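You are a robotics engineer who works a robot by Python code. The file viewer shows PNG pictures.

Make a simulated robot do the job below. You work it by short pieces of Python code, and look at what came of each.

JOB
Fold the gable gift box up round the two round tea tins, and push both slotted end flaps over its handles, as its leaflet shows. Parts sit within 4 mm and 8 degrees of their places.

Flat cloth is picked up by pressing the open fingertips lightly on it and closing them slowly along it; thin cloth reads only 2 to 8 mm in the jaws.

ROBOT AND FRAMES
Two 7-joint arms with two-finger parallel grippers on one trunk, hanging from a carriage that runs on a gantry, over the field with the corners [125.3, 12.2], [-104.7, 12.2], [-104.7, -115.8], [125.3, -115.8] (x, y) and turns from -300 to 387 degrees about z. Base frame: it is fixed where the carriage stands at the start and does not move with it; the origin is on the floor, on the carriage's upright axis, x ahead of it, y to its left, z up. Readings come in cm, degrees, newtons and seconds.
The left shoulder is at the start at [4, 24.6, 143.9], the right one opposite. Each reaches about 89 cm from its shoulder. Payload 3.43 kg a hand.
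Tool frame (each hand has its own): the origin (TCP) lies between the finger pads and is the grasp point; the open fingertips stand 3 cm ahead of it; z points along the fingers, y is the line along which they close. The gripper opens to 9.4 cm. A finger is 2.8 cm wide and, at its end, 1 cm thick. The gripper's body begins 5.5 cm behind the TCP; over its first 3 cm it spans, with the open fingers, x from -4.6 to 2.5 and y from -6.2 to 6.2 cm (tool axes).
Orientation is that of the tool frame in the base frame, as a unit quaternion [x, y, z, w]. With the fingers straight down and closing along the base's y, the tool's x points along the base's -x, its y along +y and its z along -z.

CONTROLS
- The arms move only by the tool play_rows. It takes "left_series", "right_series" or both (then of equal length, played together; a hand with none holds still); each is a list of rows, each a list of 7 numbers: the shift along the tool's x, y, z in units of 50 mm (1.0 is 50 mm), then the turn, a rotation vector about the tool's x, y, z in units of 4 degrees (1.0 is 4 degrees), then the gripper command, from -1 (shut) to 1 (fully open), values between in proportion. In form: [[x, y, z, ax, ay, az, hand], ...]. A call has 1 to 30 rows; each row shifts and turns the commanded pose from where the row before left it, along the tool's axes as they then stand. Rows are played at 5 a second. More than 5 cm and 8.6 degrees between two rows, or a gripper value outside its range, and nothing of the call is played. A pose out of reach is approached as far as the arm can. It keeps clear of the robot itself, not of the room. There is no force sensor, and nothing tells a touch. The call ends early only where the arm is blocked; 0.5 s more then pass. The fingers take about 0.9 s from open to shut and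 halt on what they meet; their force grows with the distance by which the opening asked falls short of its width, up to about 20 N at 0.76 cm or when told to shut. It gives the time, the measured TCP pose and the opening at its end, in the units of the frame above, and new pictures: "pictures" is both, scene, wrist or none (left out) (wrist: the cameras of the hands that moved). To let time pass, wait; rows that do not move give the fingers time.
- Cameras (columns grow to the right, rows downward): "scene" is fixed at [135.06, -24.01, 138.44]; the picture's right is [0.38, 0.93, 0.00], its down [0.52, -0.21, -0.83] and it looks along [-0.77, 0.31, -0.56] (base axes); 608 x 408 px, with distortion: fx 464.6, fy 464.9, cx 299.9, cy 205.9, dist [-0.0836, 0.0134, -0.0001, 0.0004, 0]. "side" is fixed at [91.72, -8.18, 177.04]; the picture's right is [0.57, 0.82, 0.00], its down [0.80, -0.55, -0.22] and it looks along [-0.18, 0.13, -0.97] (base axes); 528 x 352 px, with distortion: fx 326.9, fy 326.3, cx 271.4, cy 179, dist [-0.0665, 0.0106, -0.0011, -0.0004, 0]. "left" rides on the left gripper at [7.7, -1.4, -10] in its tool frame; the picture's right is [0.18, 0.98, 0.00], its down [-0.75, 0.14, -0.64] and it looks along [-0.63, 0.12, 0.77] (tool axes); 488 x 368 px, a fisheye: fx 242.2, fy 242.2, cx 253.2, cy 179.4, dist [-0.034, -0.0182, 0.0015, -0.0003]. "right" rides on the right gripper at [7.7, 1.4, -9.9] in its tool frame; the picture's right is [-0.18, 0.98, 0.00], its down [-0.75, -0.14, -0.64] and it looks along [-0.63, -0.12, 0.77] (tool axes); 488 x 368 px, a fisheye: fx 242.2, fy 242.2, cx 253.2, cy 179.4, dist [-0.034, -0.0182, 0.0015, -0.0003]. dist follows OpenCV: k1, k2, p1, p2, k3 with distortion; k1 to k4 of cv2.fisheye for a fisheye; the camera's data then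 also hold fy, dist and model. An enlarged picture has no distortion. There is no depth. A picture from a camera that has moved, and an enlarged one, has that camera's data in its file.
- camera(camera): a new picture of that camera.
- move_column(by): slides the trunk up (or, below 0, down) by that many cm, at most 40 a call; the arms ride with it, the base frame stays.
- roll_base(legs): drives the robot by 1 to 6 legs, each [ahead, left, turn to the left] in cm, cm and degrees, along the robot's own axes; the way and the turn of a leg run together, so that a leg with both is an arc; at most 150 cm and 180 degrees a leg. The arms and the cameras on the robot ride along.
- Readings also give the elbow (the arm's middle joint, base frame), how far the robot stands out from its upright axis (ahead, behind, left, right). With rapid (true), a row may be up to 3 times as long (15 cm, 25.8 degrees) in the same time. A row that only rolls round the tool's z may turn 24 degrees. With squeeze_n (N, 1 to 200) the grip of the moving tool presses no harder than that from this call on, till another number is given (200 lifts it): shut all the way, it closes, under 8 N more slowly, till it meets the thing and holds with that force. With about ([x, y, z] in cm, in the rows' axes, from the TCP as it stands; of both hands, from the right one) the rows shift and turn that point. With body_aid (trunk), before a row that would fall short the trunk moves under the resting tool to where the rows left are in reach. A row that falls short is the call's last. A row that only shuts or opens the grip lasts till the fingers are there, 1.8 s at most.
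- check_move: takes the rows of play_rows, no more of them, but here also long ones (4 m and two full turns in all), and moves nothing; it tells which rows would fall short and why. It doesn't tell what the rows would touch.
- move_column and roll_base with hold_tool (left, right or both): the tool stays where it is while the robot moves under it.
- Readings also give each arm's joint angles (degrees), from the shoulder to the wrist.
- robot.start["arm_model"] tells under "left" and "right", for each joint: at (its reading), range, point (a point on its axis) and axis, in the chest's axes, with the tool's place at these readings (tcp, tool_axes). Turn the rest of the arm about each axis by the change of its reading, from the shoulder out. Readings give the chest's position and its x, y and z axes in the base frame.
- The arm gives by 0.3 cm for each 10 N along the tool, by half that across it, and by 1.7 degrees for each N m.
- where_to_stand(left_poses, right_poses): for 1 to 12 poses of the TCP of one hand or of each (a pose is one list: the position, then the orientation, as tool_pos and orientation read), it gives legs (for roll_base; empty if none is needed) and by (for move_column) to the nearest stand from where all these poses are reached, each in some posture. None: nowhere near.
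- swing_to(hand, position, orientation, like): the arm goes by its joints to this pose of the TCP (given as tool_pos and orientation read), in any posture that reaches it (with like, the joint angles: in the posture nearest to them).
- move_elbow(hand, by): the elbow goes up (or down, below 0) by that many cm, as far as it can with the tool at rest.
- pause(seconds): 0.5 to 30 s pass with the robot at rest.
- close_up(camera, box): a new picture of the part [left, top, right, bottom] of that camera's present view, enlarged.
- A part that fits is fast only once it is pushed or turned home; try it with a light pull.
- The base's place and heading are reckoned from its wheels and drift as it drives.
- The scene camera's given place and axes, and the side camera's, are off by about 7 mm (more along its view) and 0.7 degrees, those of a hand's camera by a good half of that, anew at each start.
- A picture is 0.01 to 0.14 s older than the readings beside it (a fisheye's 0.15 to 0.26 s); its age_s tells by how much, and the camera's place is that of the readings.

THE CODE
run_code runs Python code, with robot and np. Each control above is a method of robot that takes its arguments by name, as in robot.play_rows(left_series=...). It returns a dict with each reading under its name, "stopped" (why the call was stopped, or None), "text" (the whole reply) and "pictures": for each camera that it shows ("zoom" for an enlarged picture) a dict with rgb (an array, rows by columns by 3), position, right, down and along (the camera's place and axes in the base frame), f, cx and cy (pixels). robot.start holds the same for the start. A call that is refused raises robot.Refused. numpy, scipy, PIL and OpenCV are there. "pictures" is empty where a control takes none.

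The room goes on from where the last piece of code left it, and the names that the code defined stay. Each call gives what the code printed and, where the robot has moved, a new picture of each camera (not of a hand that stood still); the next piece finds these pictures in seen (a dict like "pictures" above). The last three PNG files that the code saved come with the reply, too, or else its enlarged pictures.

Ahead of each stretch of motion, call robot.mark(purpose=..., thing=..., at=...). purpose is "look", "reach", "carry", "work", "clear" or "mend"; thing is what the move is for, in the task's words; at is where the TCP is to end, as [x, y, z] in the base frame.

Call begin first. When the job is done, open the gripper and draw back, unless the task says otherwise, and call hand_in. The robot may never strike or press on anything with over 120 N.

Request:
begin()

```text
The code runs in /workdir/runs/start0.
time: 0.0
left_tool_pos: [56.76, 23.12, 104.71]
left_orientation: [0.0, 1.0, 0.0, 0.0]
left_gripper_width: 9.39
left_joint angles: [30.5, -8.9, 18.0, 77.9, -48.2, -112.4, 34.5]
left_elbow: [23.73, 20.29, 116.81]
right_tool_pos: [58.47, -20.87, 101.61]
right_orientation: [-0.001, 1.0, -0.001, -0.001]
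right_gripper_width: 9.39
right_joint angles: [83.7, 22.4, -110.8, 62.7, -66.7, 5.2, 132.5]
right_elbow: [36.2, -34.77, 138.95]
trunk travel left (down, up): [-67.2, 10.9]
robot x, y, heading: [-0.02, -0.14, -0.1]
stands out: [64.0, 9.4, 33.1, 43.0]
chest position: [0.08, -0.01, 143.78]
chest axes: [[1.0, 0.0, 0.0], [0.0, 1.0, 0.0], [0.0, 0.0, 1.0]]
at 0 s; pictures: scene, right, left, side
```

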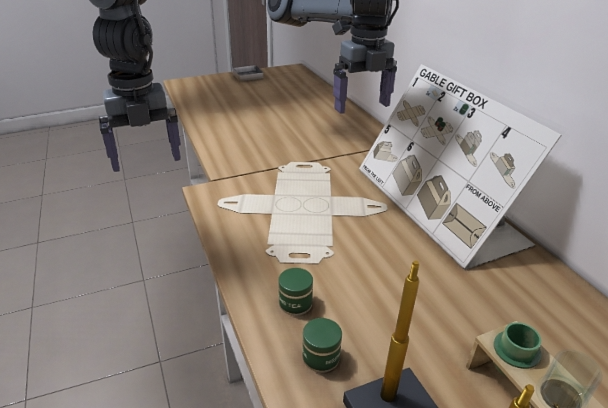

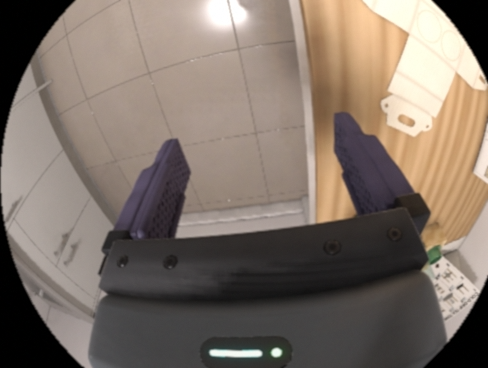

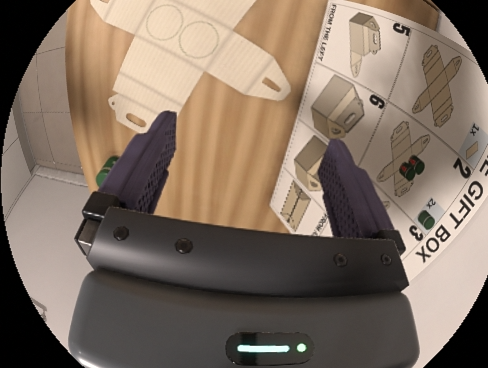

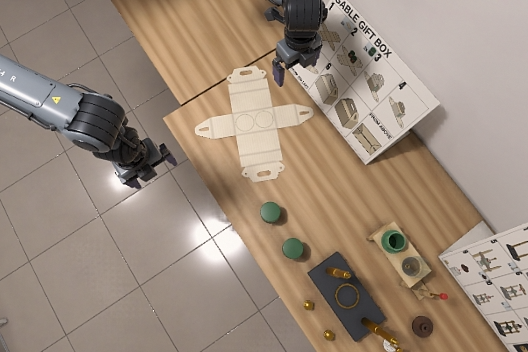

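```python
from PIL import Image
import cv2, json
def save(pic,name):
    Image.fromarray(pic['rgb']).save(name)
print(robot.start.keys())
print(robot.start['arm_model'])
for k,p in robot.start['pictures'].items():
    print(k,{a:b for a,b in p.items() if a!='rgb'})
r=robot.close_up(camera='scene',box=[355,55,570,275]); z=r['pictures']['zoom']; save(z,'a.png'); print(z['rgb'].shape, {a:b for a,b in z.items() if a!='rgb'})
r=robot.close_up(camera='scene',box=[205,150,400,280]); save(r['pictures']['zoom'],'b.png')
r=robot.close_up(camera='side',box=[185,55,325,195]); save(r['pictures']['zoom'],'c.png')
```

```text
dict_keys(['stopped', 'text', 'time', 'left_tool_pos', 'left_orientation', 'left_gripper_width', 'left_joint angles', 'left_elbow', 'right_tool_pos', 'right_orientation', 'right_gripper_width', 'right_joint angles', 'right_elbow', 'trunk travel left (down, up)', 'robot x, y, heading', 'stands out', 'chest position', 'chest axes', 'pictures', 'arm_model'])
{'left': {'at': [30.55, -8.93, 18.01, 77.91, -48.22, -112.41, 34.46], 'range': [[-66.0, 170.0], [-23.0, 147.0], [-147.0, 147.0], [2.0, 144.0], [-84.0, 84.0], [-115.0, 115.0], [-172.0, 172.0]], 'point': [[4.0, 17.32, 0.0], [4.0, 24.62, 0.0], [9.1, 23.04, -8.65], [23.65, 20.32, -27.44], [50.95, 27.18, -23.14], [56.91, 23.09, -20.16], [56.91, 23.09, -25.66]], 'axis': [[0.0, -1.0, 0.0], [0.8612, 0.0, 0.5082], [-0.5021, 0.1552, 0.8508], [0.1913, -0.9395, 0.2843], [-0.3143, 0.2157, 0.9245], [-0.5658, -0.8245, 0.0], [0.0, 0.0, 1.0]], 'slides': [False, False, False, False, False, False, False], 'tcp': [56.91, 23.09, -39.16], 'tool_axes': [[-1.0, -0.0001, 0.0], [-0.0001, 1.0, 0.0], [0.0, 0.0, -1.0]]}, 'right': {'at': [83.75, 22.39, -110.78, 62.75, -66.73, 5.2, 132.49], 'range': [[-66.0, 170.0], [-23.0, 147.0], [-147.0, 147.0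], [2.0, 144.0], [-84.0, 84.0], [-115.0, 115.0], [-172.0, 172.0]], 'point': [[4.0, -17.32, 0.0], [4.0, -24.62, 0.0], [13.34, -28.49, -1.02], [36.13, -34.82, -4.63], [58.08, -20.3, -15.5], [58.55, -20.82, -23.29], [58.54, -20.82, -28.79]], 'axis': [[0.0, -1.0, 0.0], [-0.1089, 0.0, -0.9941], [0.9191, -0.3809, -0.1007], [0.2361, 0.328, 0.9147], [0.6727, -0.7345, 0.0897], [0.7375, 0.6753, -0.0006], [-0.001, 0.0002, -1.0]], 'slides': [False, False, False, False, False, False, False], 'tcp': [58.53, -20.82, -42.29], 'tool_axes': [[-1.0, 0.0002, 0.001], [0.0002, 1.0, 0.0002], [-0.001, 0.0002, -1.0]]}}
scene {'position': array([135.06, -24.01, 138.44]), 'right': array([0.377 , 0.9262, 0.    ]), 'down': array([ 0.5164, -0.2102, -0.8302]), 'along': array([-0.7689,  0.313 , -0.5575]), 'f': 464.6, 'cx': 299.9, 'cy': 205.9, 'fy': 464.9, 'dist': array([-0.0836,  0.0134, -0.0001,  0.0004,  0.    ]), 'model': 'radial', 'age_s': 0.048}
right {'position': array([ 50.71, -19.39, 111.56]), 'right': array([ 1.843e-01,  9.829e-01, -4.000e-04]), 'down': array([ 0.7539, -0.1411,  0.6416]), 'along': array([ 0.6305, -0.1184, -0.7671]), 'f': 242.2, 'cx': 253.2, 'cy': 179.4, 'fy': 242.2, 'dist': array([-0.034 , -0.0182,  0.0015, -0.0003]), 'model': 'fisheye', 'age_s': 0.18}
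left {'position': array([ 49.19,  21.73, 114.62]), 'right': array([-1.848e-01,  9.828e-01, -1.000e-04]), 'down': array([0.7527, 0.1416, 0.6429]), 'along': array([ 0.6319,  0.1187, -0.7659]), 'f': 242.2, 'cx': 253.2, 'cy': 179.4, 'fy': 242.2, 'dist': array([-0.034 , -0.0182,  0.0015, -0.0003]), 'model': 'fisheye', 'age_s': 0.19}
side {'position': array([ 91.72,  -8.18, 177.04]), 'right': array([0.5669, 0.8238, 0.    ]), 'down': array([ 0.8028, -0.5524, -0.2242]), 'along': array([-0.1847,  0.1271, -0.9745]), 'f': 326.9, 'cx': 271.4, 'cy': 179.0, 'fy': 326.3, 'dist': array([-0.0665,  0.0106, -0.0011, -0.0004,  0.    ]), 'model': 'radial', 'age_s': 0.036}
(410, 608, 3) {'position': array([135.06, -24.01, 138.44]), 'right': array([0.377 , 0.9262, 0.    ]), 'down': array([ 0.5164, -0.2102, -0.8302]), 'along': array([-0.7689,  0.313 , -0.5575]), 'f': 835.8, 'cx': 20.8, 'cy': 281.4, 'age_s': 0.048}
at 0 s; pictures: a.png, b.png, c.png
```

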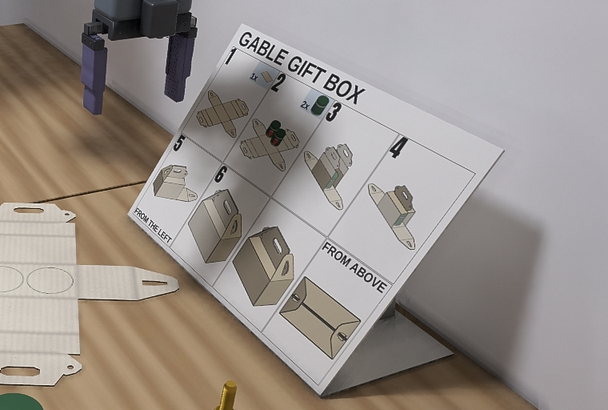

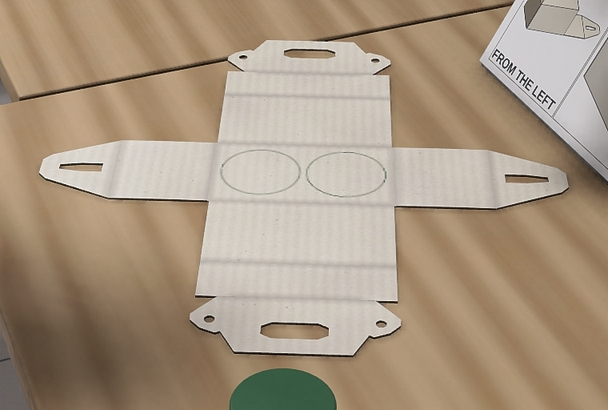

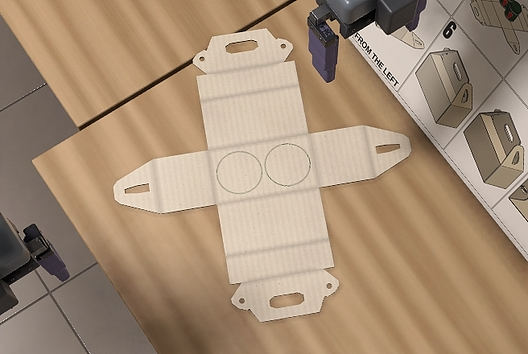

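```python
r=robot.close_up(camera='scene',box=[385,70,485,150]); save(r['pictures']['zoom'],'a.png')
r=robot.close_up(camera='scene',box=[440,110,540,200]); save(r['pictures']['zoom'],'b.png')
r=robot.close_up(camera='scene',box=[362,130,462,230]); save(r['pictures']['zoom'],'c.png')
```

```text
at 0 s; pictures: a.png, b.png, c.png
```

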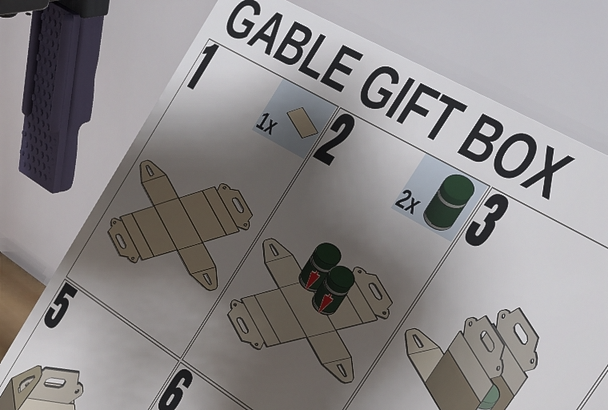

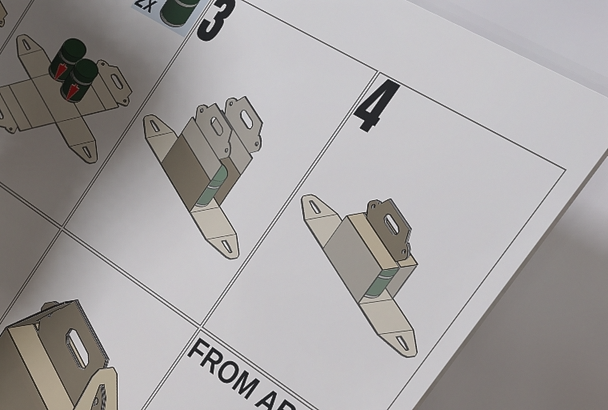

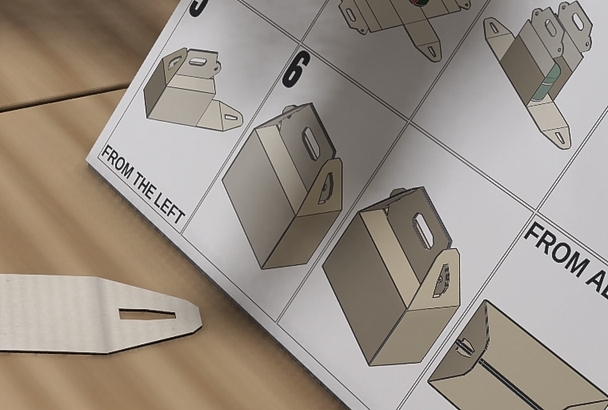

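```python
r=robot.close_up(camera='left',box=[300,0,420,140]); save(r['pictures']['zoom'],'a.png')
r=robot.close_up(camera='side',box=[300,40,420,165]); save(r['pictures']['zoom'],'b.png')
r=robot.close_up(camera='scene',box=[410,170,510,260]); save(r['pictures']['zoom'],'c.png')
```

```text
at 0 s; pictures: a.png, b.png, c.png
```

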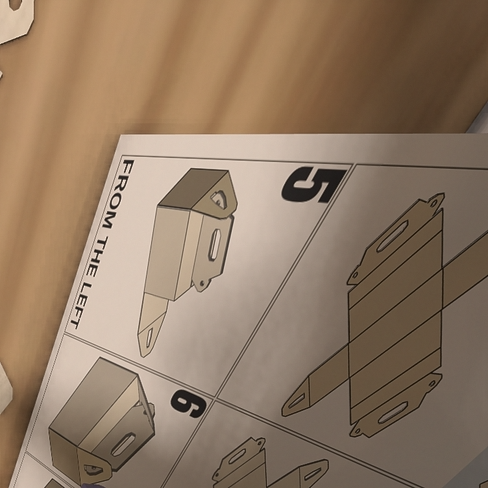

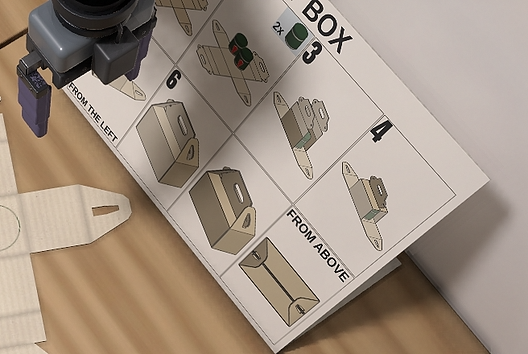

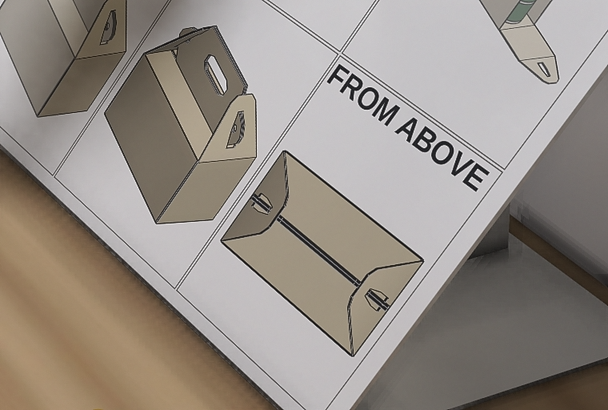

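```python
from scipy.spatial.transform import Rotation as Rot
from PIL import ImageDraw
def Rm(p): return np.array([p['right'],p['down'],p['along']],float)
def K(p): return np.array([[p['f'],0,p['cx']],[0,p.get('fy',p['f']),p['cy']],[0,0,1.]])
def proj(p,P):
    P=np.atleast_2d(np.array(P,float)); c=(P-p['position'])@Rm(p).T
    m=p.get('model')
    if m=='fisheye':
        r=np.hypot(c[:,0],c[:,1]); th=np.arctan2(r,c[:,2]); k=p['dist']
        td=th*(1+k[0]*th**2+k[1]*th**4+k[2]*th**6+k[3]*th**8)
        x=c[:,0]/np.maximum(r,1e-9)*td; y=c[:,1]/np.maximum(r,1e-9)*td
    else:
        x=c[:,0]/c[:,2]; y=c[:,1]/c[:,2]
        if m=='radial':
            k1,k2,p1,p2,k3=p['dist']; r2=x*x+y*y; g=1+k1*r2+k2*r2**2+k3*r2**3
            x,y=x*g+2*p1*x*y+p2*(r2+2*x*x), y*g+p1*(r2+2*y*y)+2*p2*x*y
    return np.c_[x*p['f']+p['cx'], y*p.get('fy',p['f'])+p['cy']]
def ray(p,uv):
    uv=np.atleast_2d(np.array(uv,float)); m=p.get('model')
    if m=='fisheye':
        xd=(uv[:,0]-p['cx'])/p['f']; yd=(uv[:,1]-p['cy'])/p['fy']; td=np.hypot(xd,yd); k=p['dist']; th=td.copy()
        for i in range(30): th=td/(1+k[0]*th**2+k[1]*th**4+k[2]*th**6+k[3]*th**8)
        c=np.c_[xd/np.maximum(td,1e-9)*np.sin(th),yd/np.maximum(td,1e-9)*np.sin(th),np.cos(th)]
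    elif m=='radial':
        n=cv2.undistortPoints(uv.reshape(-1,1,2),K(p),np.array(p['dist'],float)).reshape(-1,2); c=np.c_[n,np.ones(len(n))]
    else:
        c=np.c_[(uv[:,0]-p['cx'])/p['f'],(uv[:,1]-p['cy'])/p['f'],np.ones(len(uv))]
    d=c@Rm(p); return d/np.linalg.norm(d,axis=1)[:,None]
def onz(p,uv,z):
    d=ray(p,uv); t=(z-p['position'][2])/d[:,2]; return p['position']+d*t[:,None]
def tri(obs):
    A=np.zeros((3,3)); b=np.zeros(3)
    for p,uv in obs:
        d=ray(p,uv)[0]; M=np.eye(3)-np.outer(d,d); A+=M; b+=M@p['position']
    X=np.linalg.solve(A,b)
    res=[np.linalg.norm(np.cross(ray(p,uv)[0],X-p['position'])) for p,uv in obs]
    return X,np.round(res,2)
def zoom(cam,box):
    return robot.close_up(camera=cam,box=[int(round(b)) for b in box])['pictures']['zoom']
np.set_printoptions(precision=2,suppress=True,linewidth=160)
Z={}
Z['sc']=zoom('scene',[210,152,395,272])
Z['si']=zoom('side',[170,60,345,190])
Z['l']=zoom('left',[80,0,300,140])
Z['r']=zoom('right',[355,0,488,145])
for k in Z: print(k,Z[k]['rgb'].shape,{a:b for a,b in Z[k].items() if a!='rgb'})
def up(p,name,s=2):
    Image.fromarray(p['rgb']).resize((p['rgb'].shape[1]*s,p['rgb'].shape[0]*s),Image.BICUBIC).save(name)
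up(Z['si'],'a.png');up(Z['l'],'b.png');up(Z['r'],'c.png')
```

```text
sc (410, 608, 3) {'position': array([135.06, -24.01, 138.44]), 'right': array([0.38, 0.93, 0.  ]), 'down': array([ 0.52, -0.21, -0.83]), 'along': array([-0.77,  0.31, -0.56]), 'f': 1519.1, 'cx': 295.3, 'cy': 184.6, 'age_s': 0.048}
si (354, 528, 3) {'position': array([ 91.72,  -8.18, 177.04]), 'right': array([0.57, 0.82, 0.  ]), 'down': array([ 0.8 , -0.55, -0.22]), 'along': array([-0.18,  0.13, -0.97]), 'f': 877.2, 'cx': 301.9, 'cy': 324.3, 'age_s': 0.036}
l (488, 488, 3) {'position': array([ 49.19,  21.73, 114.62]), 'right': array([-0.18,  0.98, -0.  ]), 'down': array([0.75, 0.14, 0.64]), 'along': array([ 0.63,  0.12, -0.77]), 'f': 300.1, 'cx': 411.8, 'cy': 482.2, 'age_s': 0.19}
r (488, 488, 3) {'position': array([ 50.71, -19.39, 111.56]), 'right': array([ 0.18,  0.98, -0.  ]), 'down': array([ 0.75, -0.14,  0.64]), 'along': array([ 0.63, -0.12, -0.77]), 'f': 245.1, 'cx': -37.7, 'cy': 525.4, 'age_s': 0.18}
at 0 s; pictures: a.png, b.png, c.png
```

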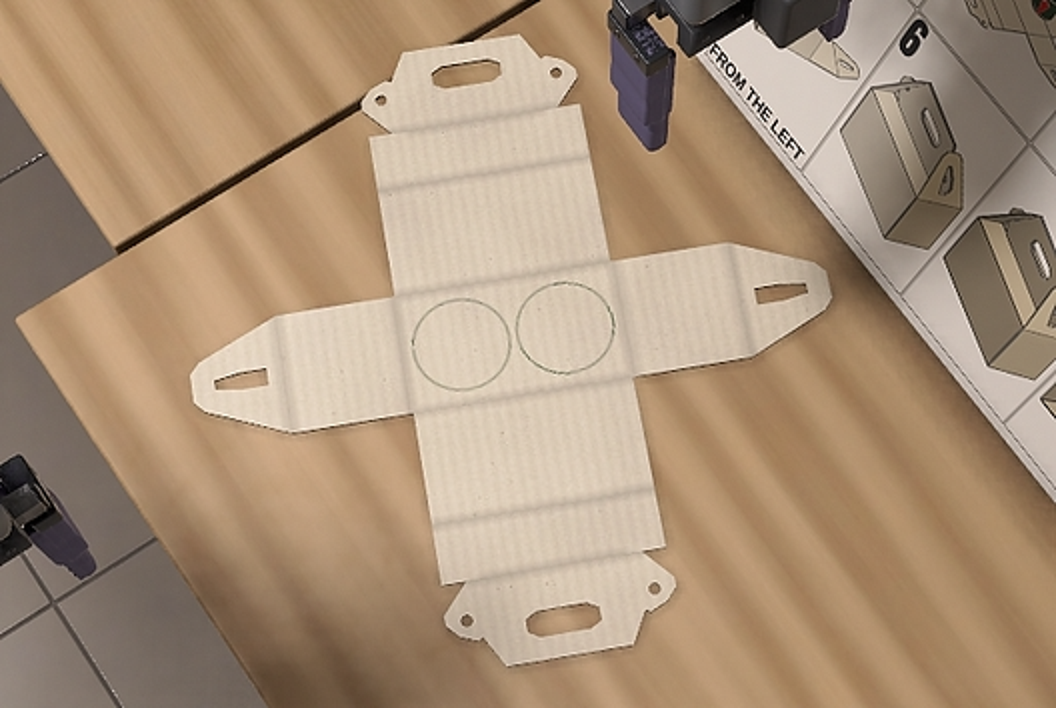

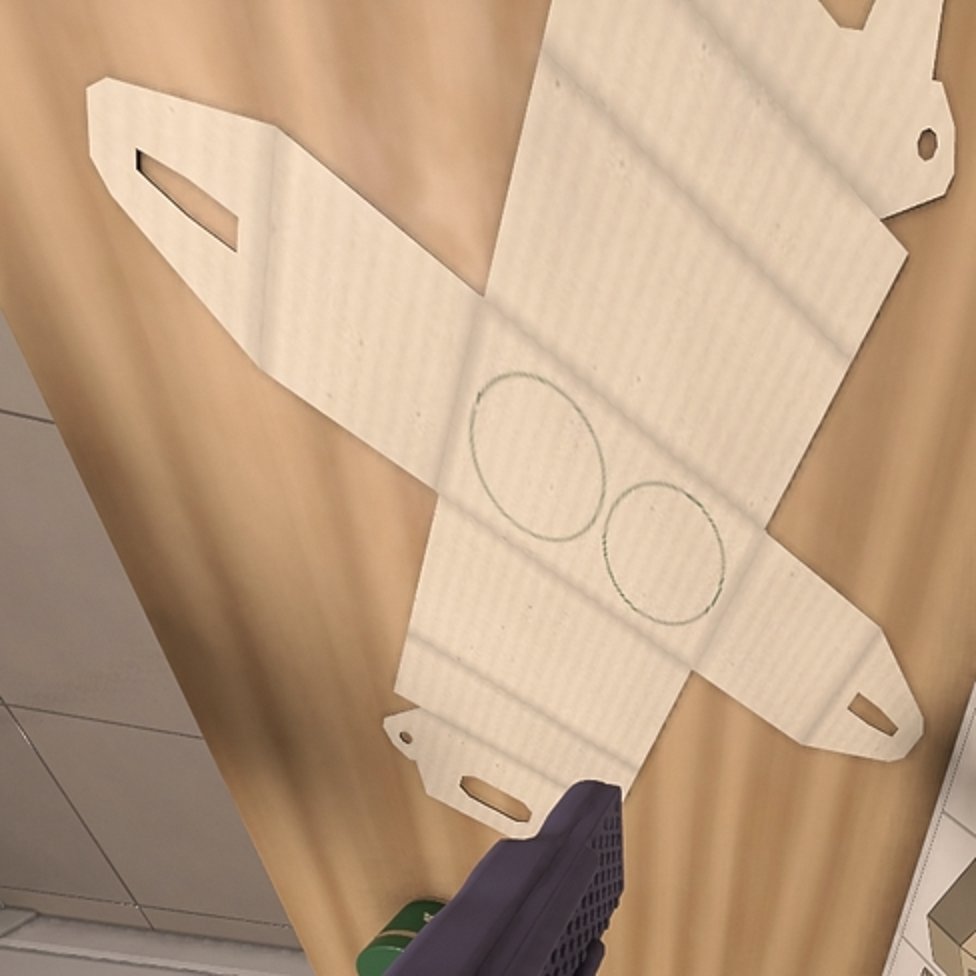

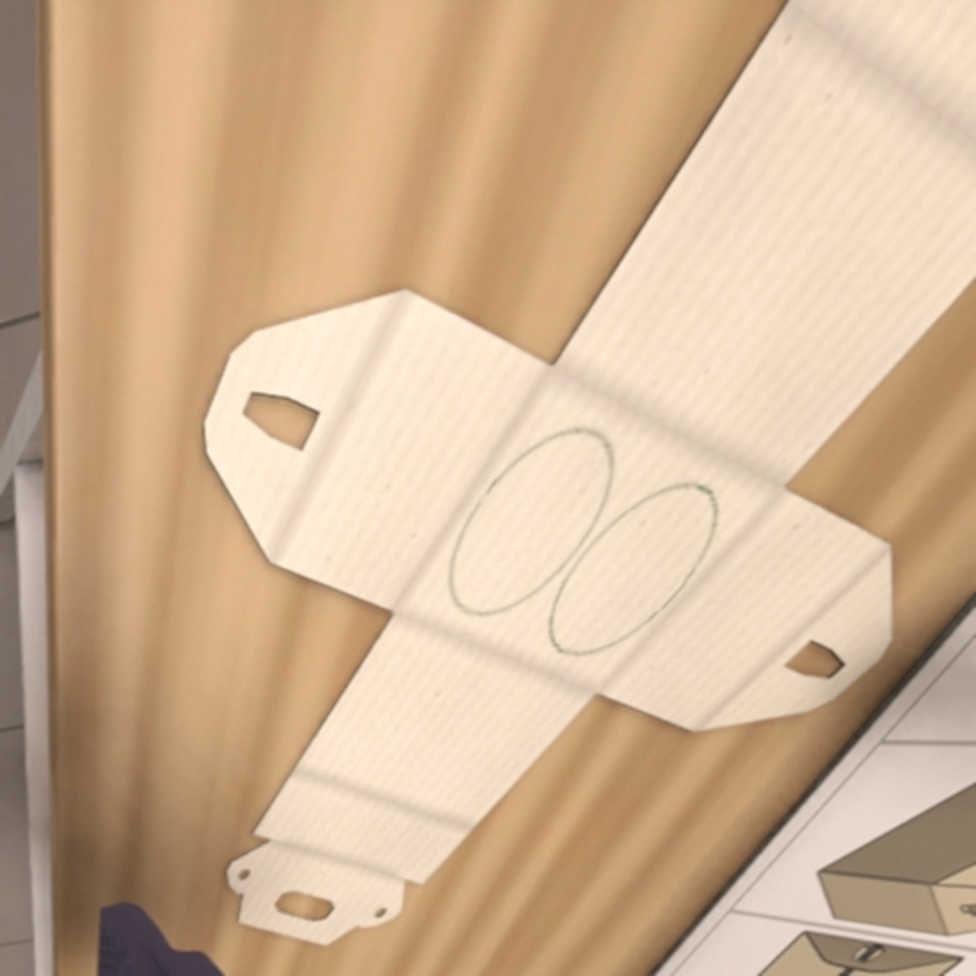

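```python
up(Z['sc'],'a.png')
def h(u,v,s=2): return ((u+0.5)/s-0.5,(v+0.5)/s-0.5)
pts={
'c1':dict(si=(394,296),l=(485,296),r=(554,364)),   # -y end, -x side
'c2':dict(si=(414,413),l=(439,494),r=(393,612)),
'c3':dict(si=(610,261),l=(765,529),r=(784,486)),
'c4':dict(si=(634,377),l=(692,671),r=(598,694)),
'r1':dict(si=(442,585),l=(394,691),r=(254,833)),
'hA':dict(si=(467,621),l=(405,737),r=(244,875)),
'e1':dict(si=(278,315),l=(277,126),r=(407,289)),
'e2':dict(si=(294,433),l=(259,368),r=(271,563)),
'e3':dict(si=(731,243),l=(882,629),r=(891,546)),
'e4':dict(si=(753,357),l=(803,745),r=(696,731)),
}
for n,o in pts.items():
    print(n,tri([(Z[k],h(*uv)) for k,uv in o.items()]), tri([(Z[k],h(*uv)) for k,uv in o.items() if k!='si']))
```

```text
c1 (array([47.03,  7.04, 78.07]), array([0.63, 0.36, 0.4 ])) (array([46.81,  7.24, 78.45]), array([0.12, 0.12]))
c2 (array([54.09,  3.83, 78.01]), array([0.51, 0.29, 0.37])) (array([53.84,  3.97, 78.41]), array([0.09, 0.09]))
c3 (array([52.62, 19.22, 78.08]), array([0.62, 0.38, 0.41])) (array([52.39, 19.36, 78.47]), array([0.17, 0.17]))
c4 (array([59.75, 16.05, 78.18]), array([0.54, 0.3 , 0.42])) (array([59.47, 16.16, 78.59]), array([0.14, 0.14]))
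r1 (array([64.03, -0.64, 78.07]), array([0.46, 0.31, 0.4 ])) (array([63.69, -0.47, 78.51]), array([0.14, 0.14]))
hA (array([66.71, -0.67, 78.12]), array([0.42, 0.34, 0.38])) (array([66.36, -0.52, 78.54]), array([0.18, 0.18]))
e1 (array([44.06,  0.45, 78.14]), array([0.62, 0.38, 0.34])) (array([43.84,  0.6 , 78.52]), array([0.11, 0.11]))
e2 (array([51.05, -2.77, 78.11]), array([0.57, 0.38, 0.38])) (array([50.8 , -2.59, 78.54]), array([0.14, 0.14]))
e3 (array([55.82, 26.  , 78.03]), array([0.61, 0.37, 0.41])) (array([55.55, 26.05, 78.46]), array([0.17, 0.17]))
e4 (array([62.74, 22.79, 78.07]), array([0.58, 0.32, 0.43])) (array([62.46, 22.9 , 78.47]), array([0.17, 0.17]))
at 0 s; pictures: a.png
```

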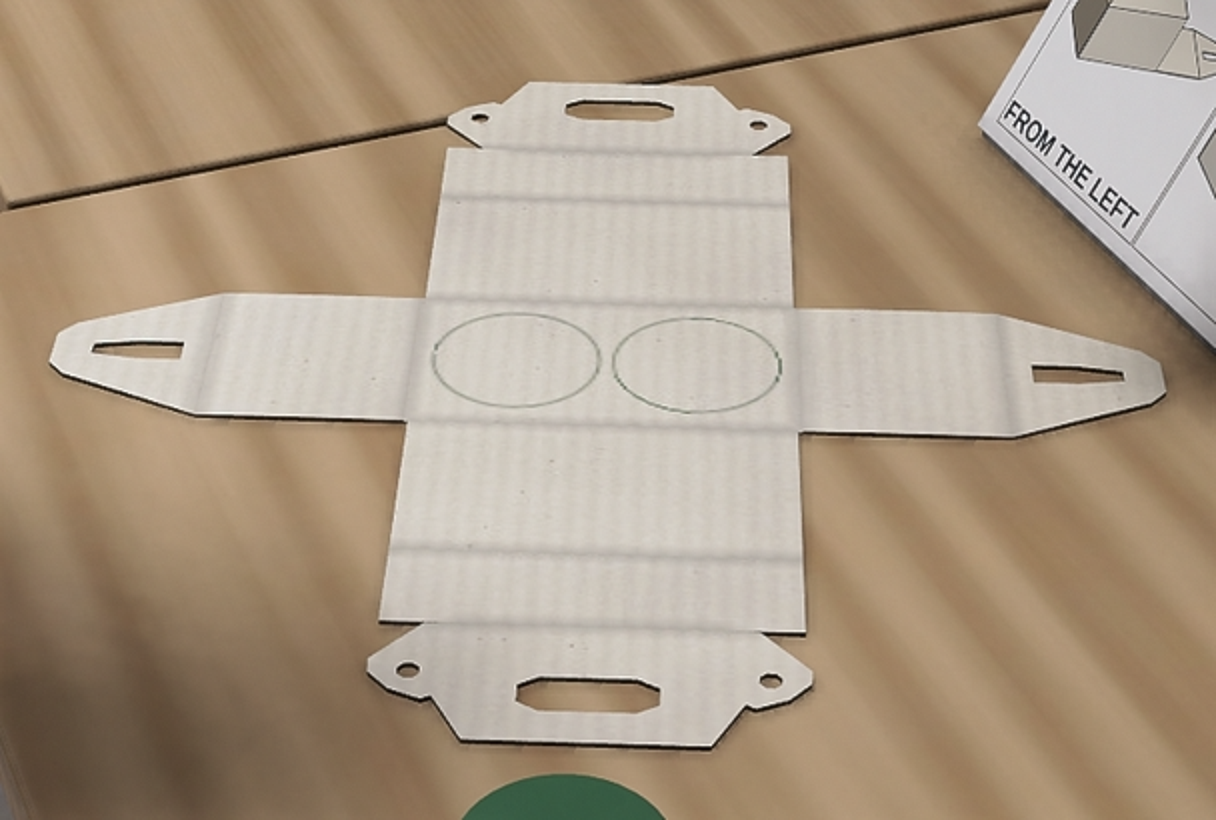

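```python
from scipy.optimize import least_squares
pts['c1']['sc']=(426,297); pts['c2']['sc']=(407,421); pts['c3']['sc']=(794,308); pts['c4']['sc']=(799,431)
pts['r1']['sc']=(380,620); pts['hA']['sc']=(408,670); pts['e1']['sc']=(221,293); pts['e2']['sc']=(194,413); pts['e3']['sc']=(998,314); pts['e4']['sc']=(1016,436)
pts['r2']=dict(si=(665,546),sc=(805,632),r=(423,883))
pts['hB']=dict(si=(655,588),sc=(771,681),r=(380,912))
pts['r3']=dict(si=(370,137),sc=(447,148))
pts['r4']=dict(si=(580,103),sc=(787,156),l=(907,253))
pts['hC']=dict(si=(381,100),sc=(480,118))
pts['hD']=dict(si=(557,73),sc=(758,125),l=(927,144))
pts['s1']=dict(si=(267,367),sc=(183,341),l=(238,217),r=(319,411))
pts['s2']=dict(si=(269,386),sc=(180,359),l=(236,251),r=(302,450))
pts['s3']=dict(si=(754,285),sc=(1031,365),l=(858,692),r=(811,641))
pts['s4']=dict(si=(757,304),sc=(1034,383),l=(848,707),r=(785,666))
cams=['sc','si','l','r']
def corr(p,d):
    q=dict(p); q['position']=p['position']+d[:3]; R=Rot.from_rotvec(np.radians(d[3:6])).as_matrix()
    for k in('right','down','along'): q[k]=R@p[k]
    return q
names=list(pts)
def resid(x):
    r=[]
    D=x[:24].reshape(4,6); z0=x[24]; XY=x[25:].reshape(-1,2)
    for i,c in enumerate(cams):
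        q=corr(Z[c],D[i])
        sp,sa=(0.5,0.45) if i<2 else (0.25,0.25)
        r+=list(D[i,:3]/sp)+list(D[i,3:]/sa)
        for j,n in enumerate(names):
            if c in pts[n]:
                r+=list((proj(q,[*XY[j],z0])[0]-h(*pts[n][c]))/0.7)
    return np.array(r)
x0=np.r_[np.zeros(24),78.3,np.ravel([onz(Z['si'],h(*pts[n]['si']),78.3)[0,:2] for n in names])]
s=least_squares(resid,x0)
print(s.cost,len(s.fun)); print(s.x[:24].reshape(4,6),s.x[24])
cov=np.linalg.inv(s.jac.T@s.jac); print('sd z',np.sqrt(cov[24,24]),np.sqrt(cov[25,25]),np.sqrt(cov[26,26]))
D=dict(zip(cams,s.x[:24].reshape(4,6))); z0=s.x[24]
XY=dict(zip(names,s.x[25:].reshape(-1,2)))
C0=np.mean([XY[k] for k in('c1','c2','c3','c4')],0)
v=XY['e3']+XY['e4']-XY['e1']-XY['e2']; v/=np.linalg.norm(v); u=np.array([v[1],-v[0]])
print(C0,u,v,np.degrees(np.arctan2(u[1],u[0])))
for n in names: print(n,XY[n],np.array([(XY[n]-C0)@u,(XY[n]-C0)@v]))
```

```text
22.39758998023563 168
[[-0.48  0.42 -0.05  0.4  -0.56 -0.5 ]
 [ 0.04  0.08  0.65  0.09  0.35 -0.08]
 [ 0.1  -0.01 -0.01  0.04  0.03 -0.06]
 [ 0.01 -0.12 -0.14 -0.02  0.2   0.16]] 78.28007151400818
sd z 0.25964251833192864 0.19925714117697085 0.18806724563921315
[53.09 11.65] [ 0.91 -0.42] [0.42 0.91] -24.624318587971526
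c1 [46.76  7.17] [-3.89 -6.71]
c2 [53.82  3.92] [ 3.89 -6.72]
c3 [52.35 19.33] [-3.87  6.68]
c4 [59.42 16.16] [3.88 6.74]
r1 [63.7  -0.54] [14.72 -6.65]
hA [66.36 -0.56] [17.15 -5.57]
e1 [43.75  0.47] [ -3.83 -14.05]
e2 [50.74 -2.71] [  3.84 -14.03]
e3 [55.52 26.05] [-3.79 14.11]
e4 [62.43 22.89] [ 3.81 14.11]
r2 [69.22 11.59] [14.69  6.67]
hB [70.98  9.58] [17.12  5.58]
r3 [36.9  11.69] [-14.73  -6.7 ]
r4 [42.46 23.83] [-14.74   6.65]
hC [35.15 13.72] [-17.17  -5.58]
hD [39.8  23.84] [-17.16   5.55]
s1 [46.31 -1.81] [ -0.55 -15.06]
s2 [47.3  -2.25] [  0.53 -15.05]
s3 [58.84 25.52] [-0.55 15.01]
s4 [59.81 25.09] [ 0.51 15.03]
at 0 s; pictures: none, as the robot has not moved
```

```python
def fix(p,cam):
    # apply calibrated corrections for the fixed cameras
    k={'scene':'sc','side':'si'}.get(cam)
    return corr(p,D[k]) if k else p
U=np.r_[u,0]; V=np.r_[v,0]; W=np.array([0,0,1.]); O=np.r_[C0,z0]
def B(a,b,c=0): return O+a*U+b*V+c*W
def toB(P): P=np.array(P)-O; return np.array([P@U,P@V,P@W]).T
def rect(p,ar,br,c=0,s=40,grid=1):
    # picture: right = v, down = u
    aa=np.arange(ar[0],ar[1],1/s); bb=np.arange(br[0],br[1],1/s)
    A_,B_=np.meshgrid(aa,bb,indexing='ij')
    P=O+A_[...,None]*U+B_[...,None]*V+c*W
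    uv=proj(p,P.reshape(-1,3)).reshape(*A_.shape,2).astype(np.float32)
    im=Image.fromarray(cv2.remap(p['rgb'],uv[...,0],uv[...,1],cv2.INTER_CUBIC))
    d=ImageDraw.Draw(im,'RGBA')
    if grid:
        for a in np.arange(np.ceil(ar[0]),ar[1],grid):
            y=(a-ar[0])*s; d.line([(0,y),(im.width,y)],fill=(0,0,255,60)); d.text((2,y),f'{a:g}',fill=(0,0,255,255))
        for b in np.arange(np.ceil(br[0]),br[1],grid):
            x=(b-br[0])*s; d.line([(x,0),(x,im.height)],fill=(0,0,255,60)); d.text((x+2,2),f'{b:g}',fill=(0,0,255,255))
    return im
def zoomat(cam,P,half):
    p=fix(robot.start['pictures'][cam],cam)
    c=proj(p,P)[0]; H,Wd=p['rgb'].shape[:2]
    hx=half; hy=half*H/Wd
    box=[max(0,c[0]-hx),max(0,c[1]-hy),min(Wd,c[0]+hx),min(H,c[1]+hy)]
    return fix(zoom(cam,box),cam)
p=zoomat('side',B(14,0),45); rect(p,(2,23),(-9,9),s=50).save('a.png')
p=zoomat('side',B(0,-12),45); rect(p,(-6,6),(-22,0),s=50).save('b.png')
rect(corr(Z['l'],D['l']),(-6,6),(-22,0),s=50).save('c.png')
```

```text
at 0 s; pictures: a.png, b.png, c.png
```

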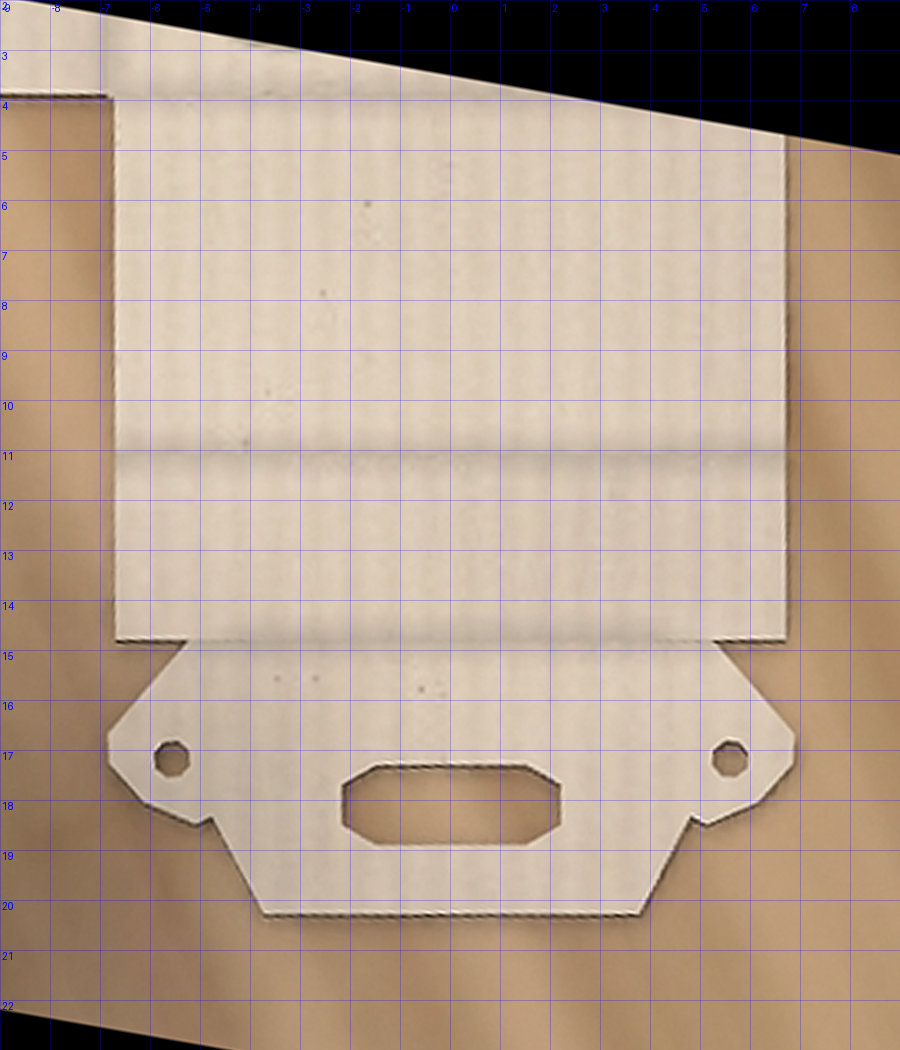

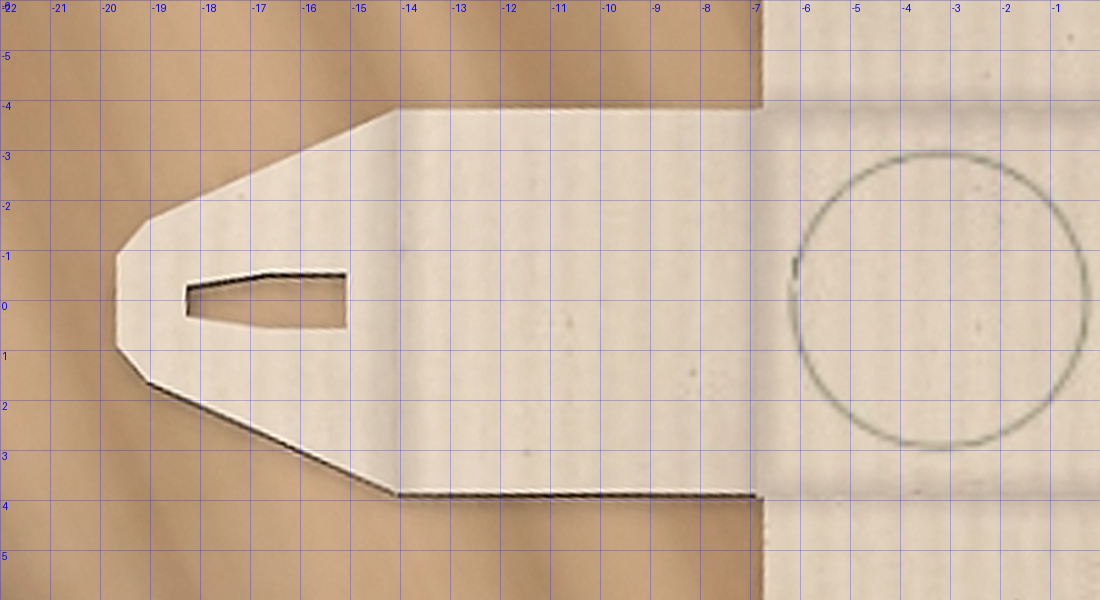

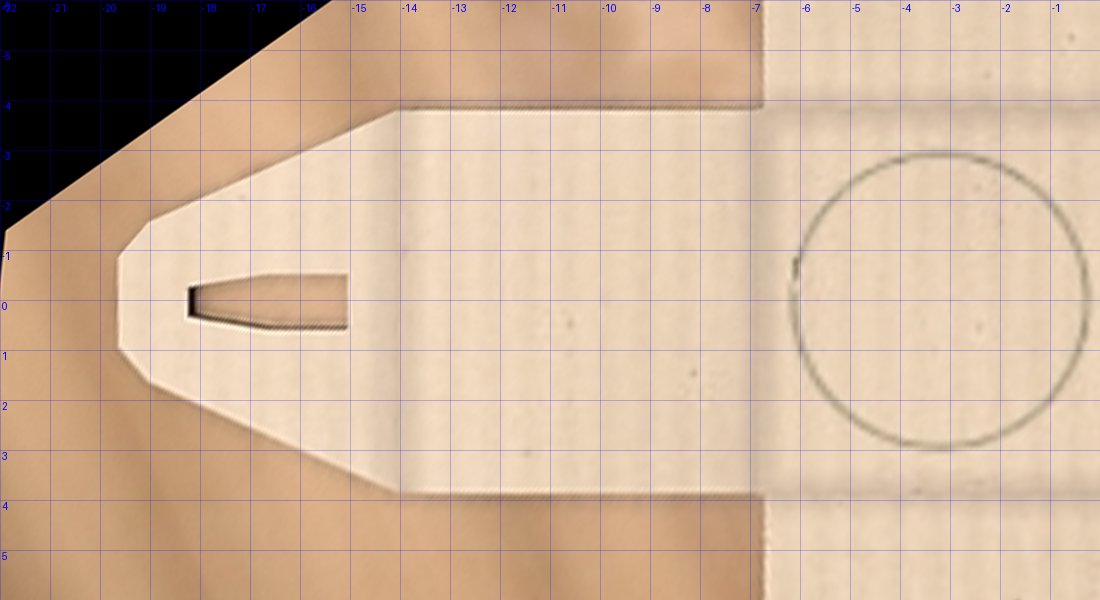

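```python
p=zoomat('scene',B(17,0),45); up(p,'a.png')
p=zoom('scene',[245,255,385,385]); up(p,'b.png'); Z['tin_sc']=fix(p,'scene')
p=zoom('side',[235,190,335,270]); up(p,'c.png'); Z['tin_si']=fix(p,'side')
```

```text
at 0 s; pictures: a.png, b.png, c.png
```

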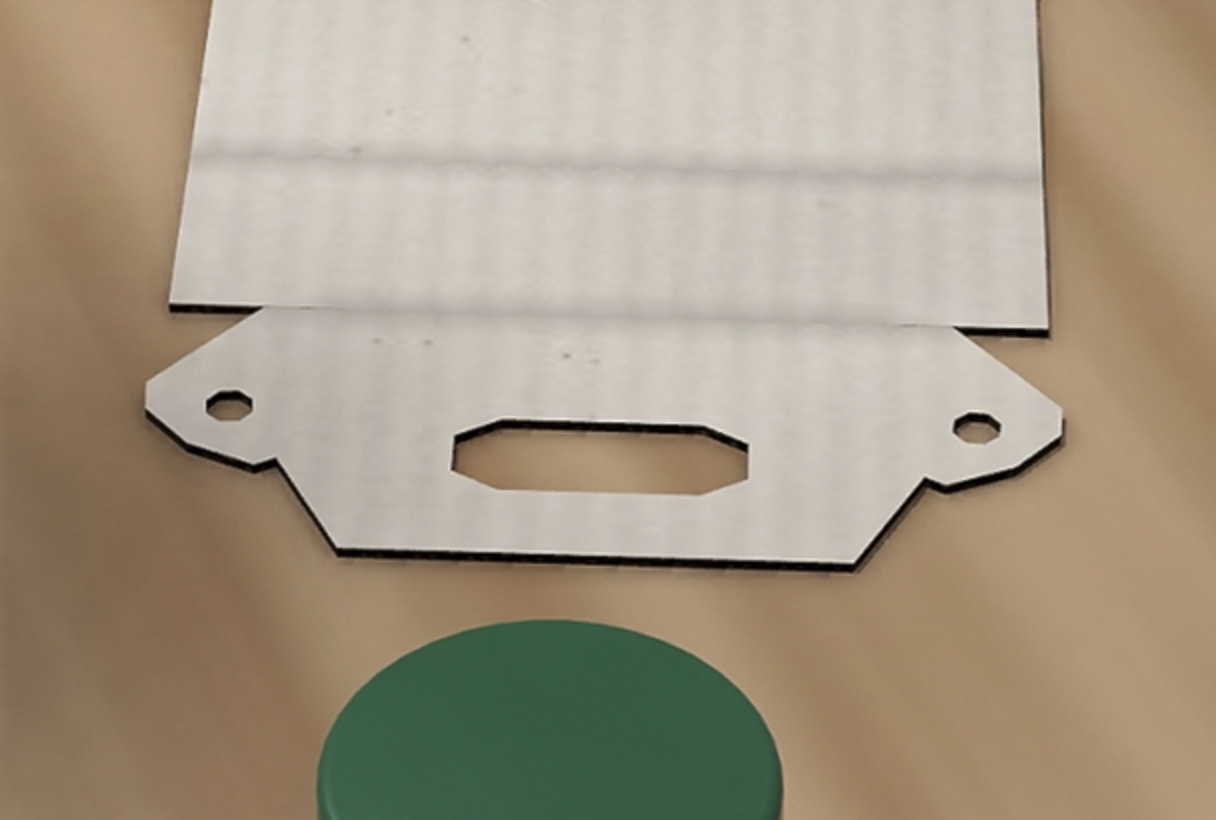

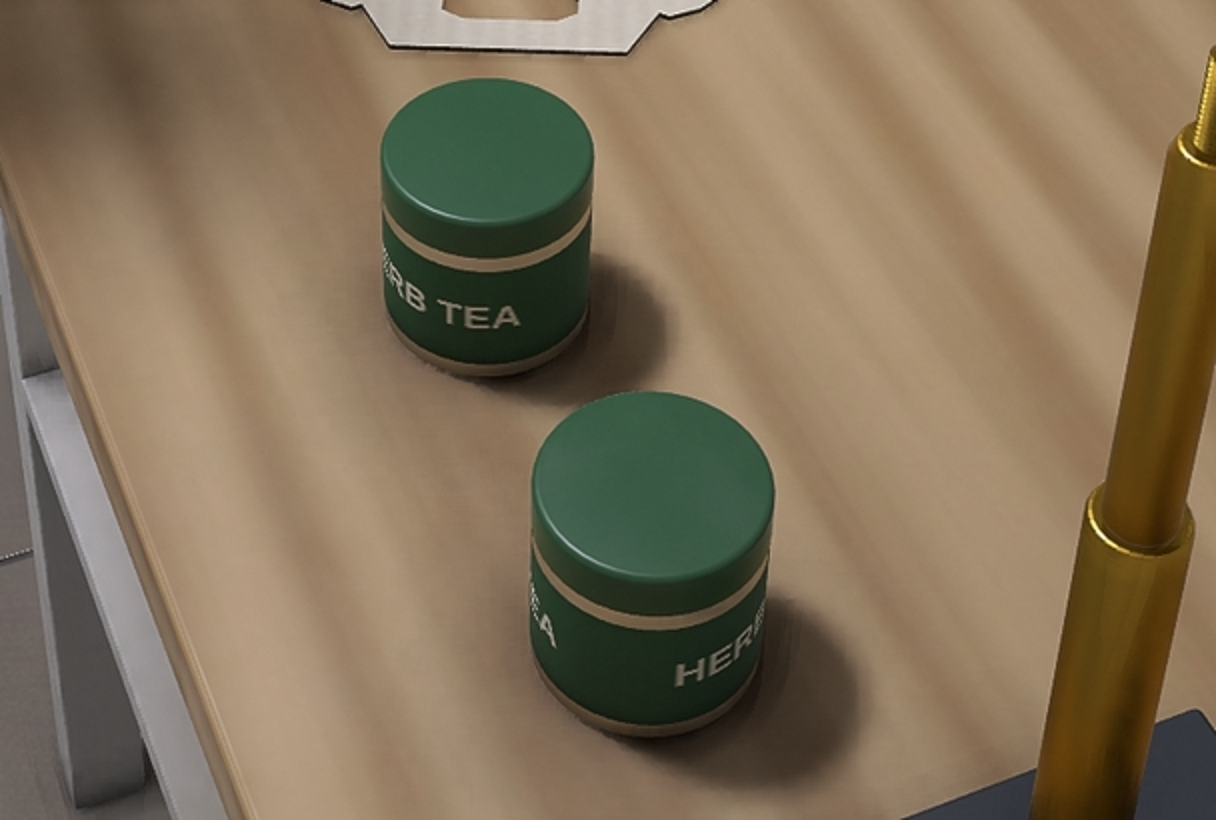

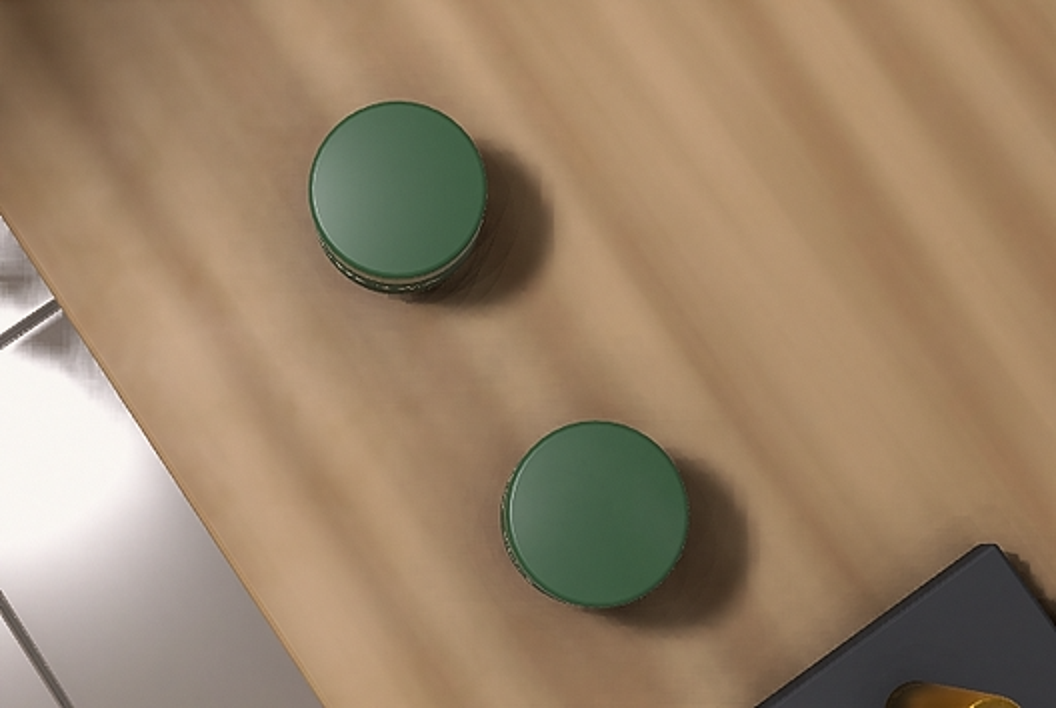

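```python
p=zoom('scene',[85,95,200,180]); up(p,'a.png'); Z['fr']=fix(p,'scene')
p=zoom('scene',[315,45,415,120]); up(p,'b.png'); Z['fl']=fix(p,'scene')
p=zoom('left',[80,90,220,230]); up(p,'c.png')
```

```text
at 0 s; pictures: a.png, b.png, c.png
```

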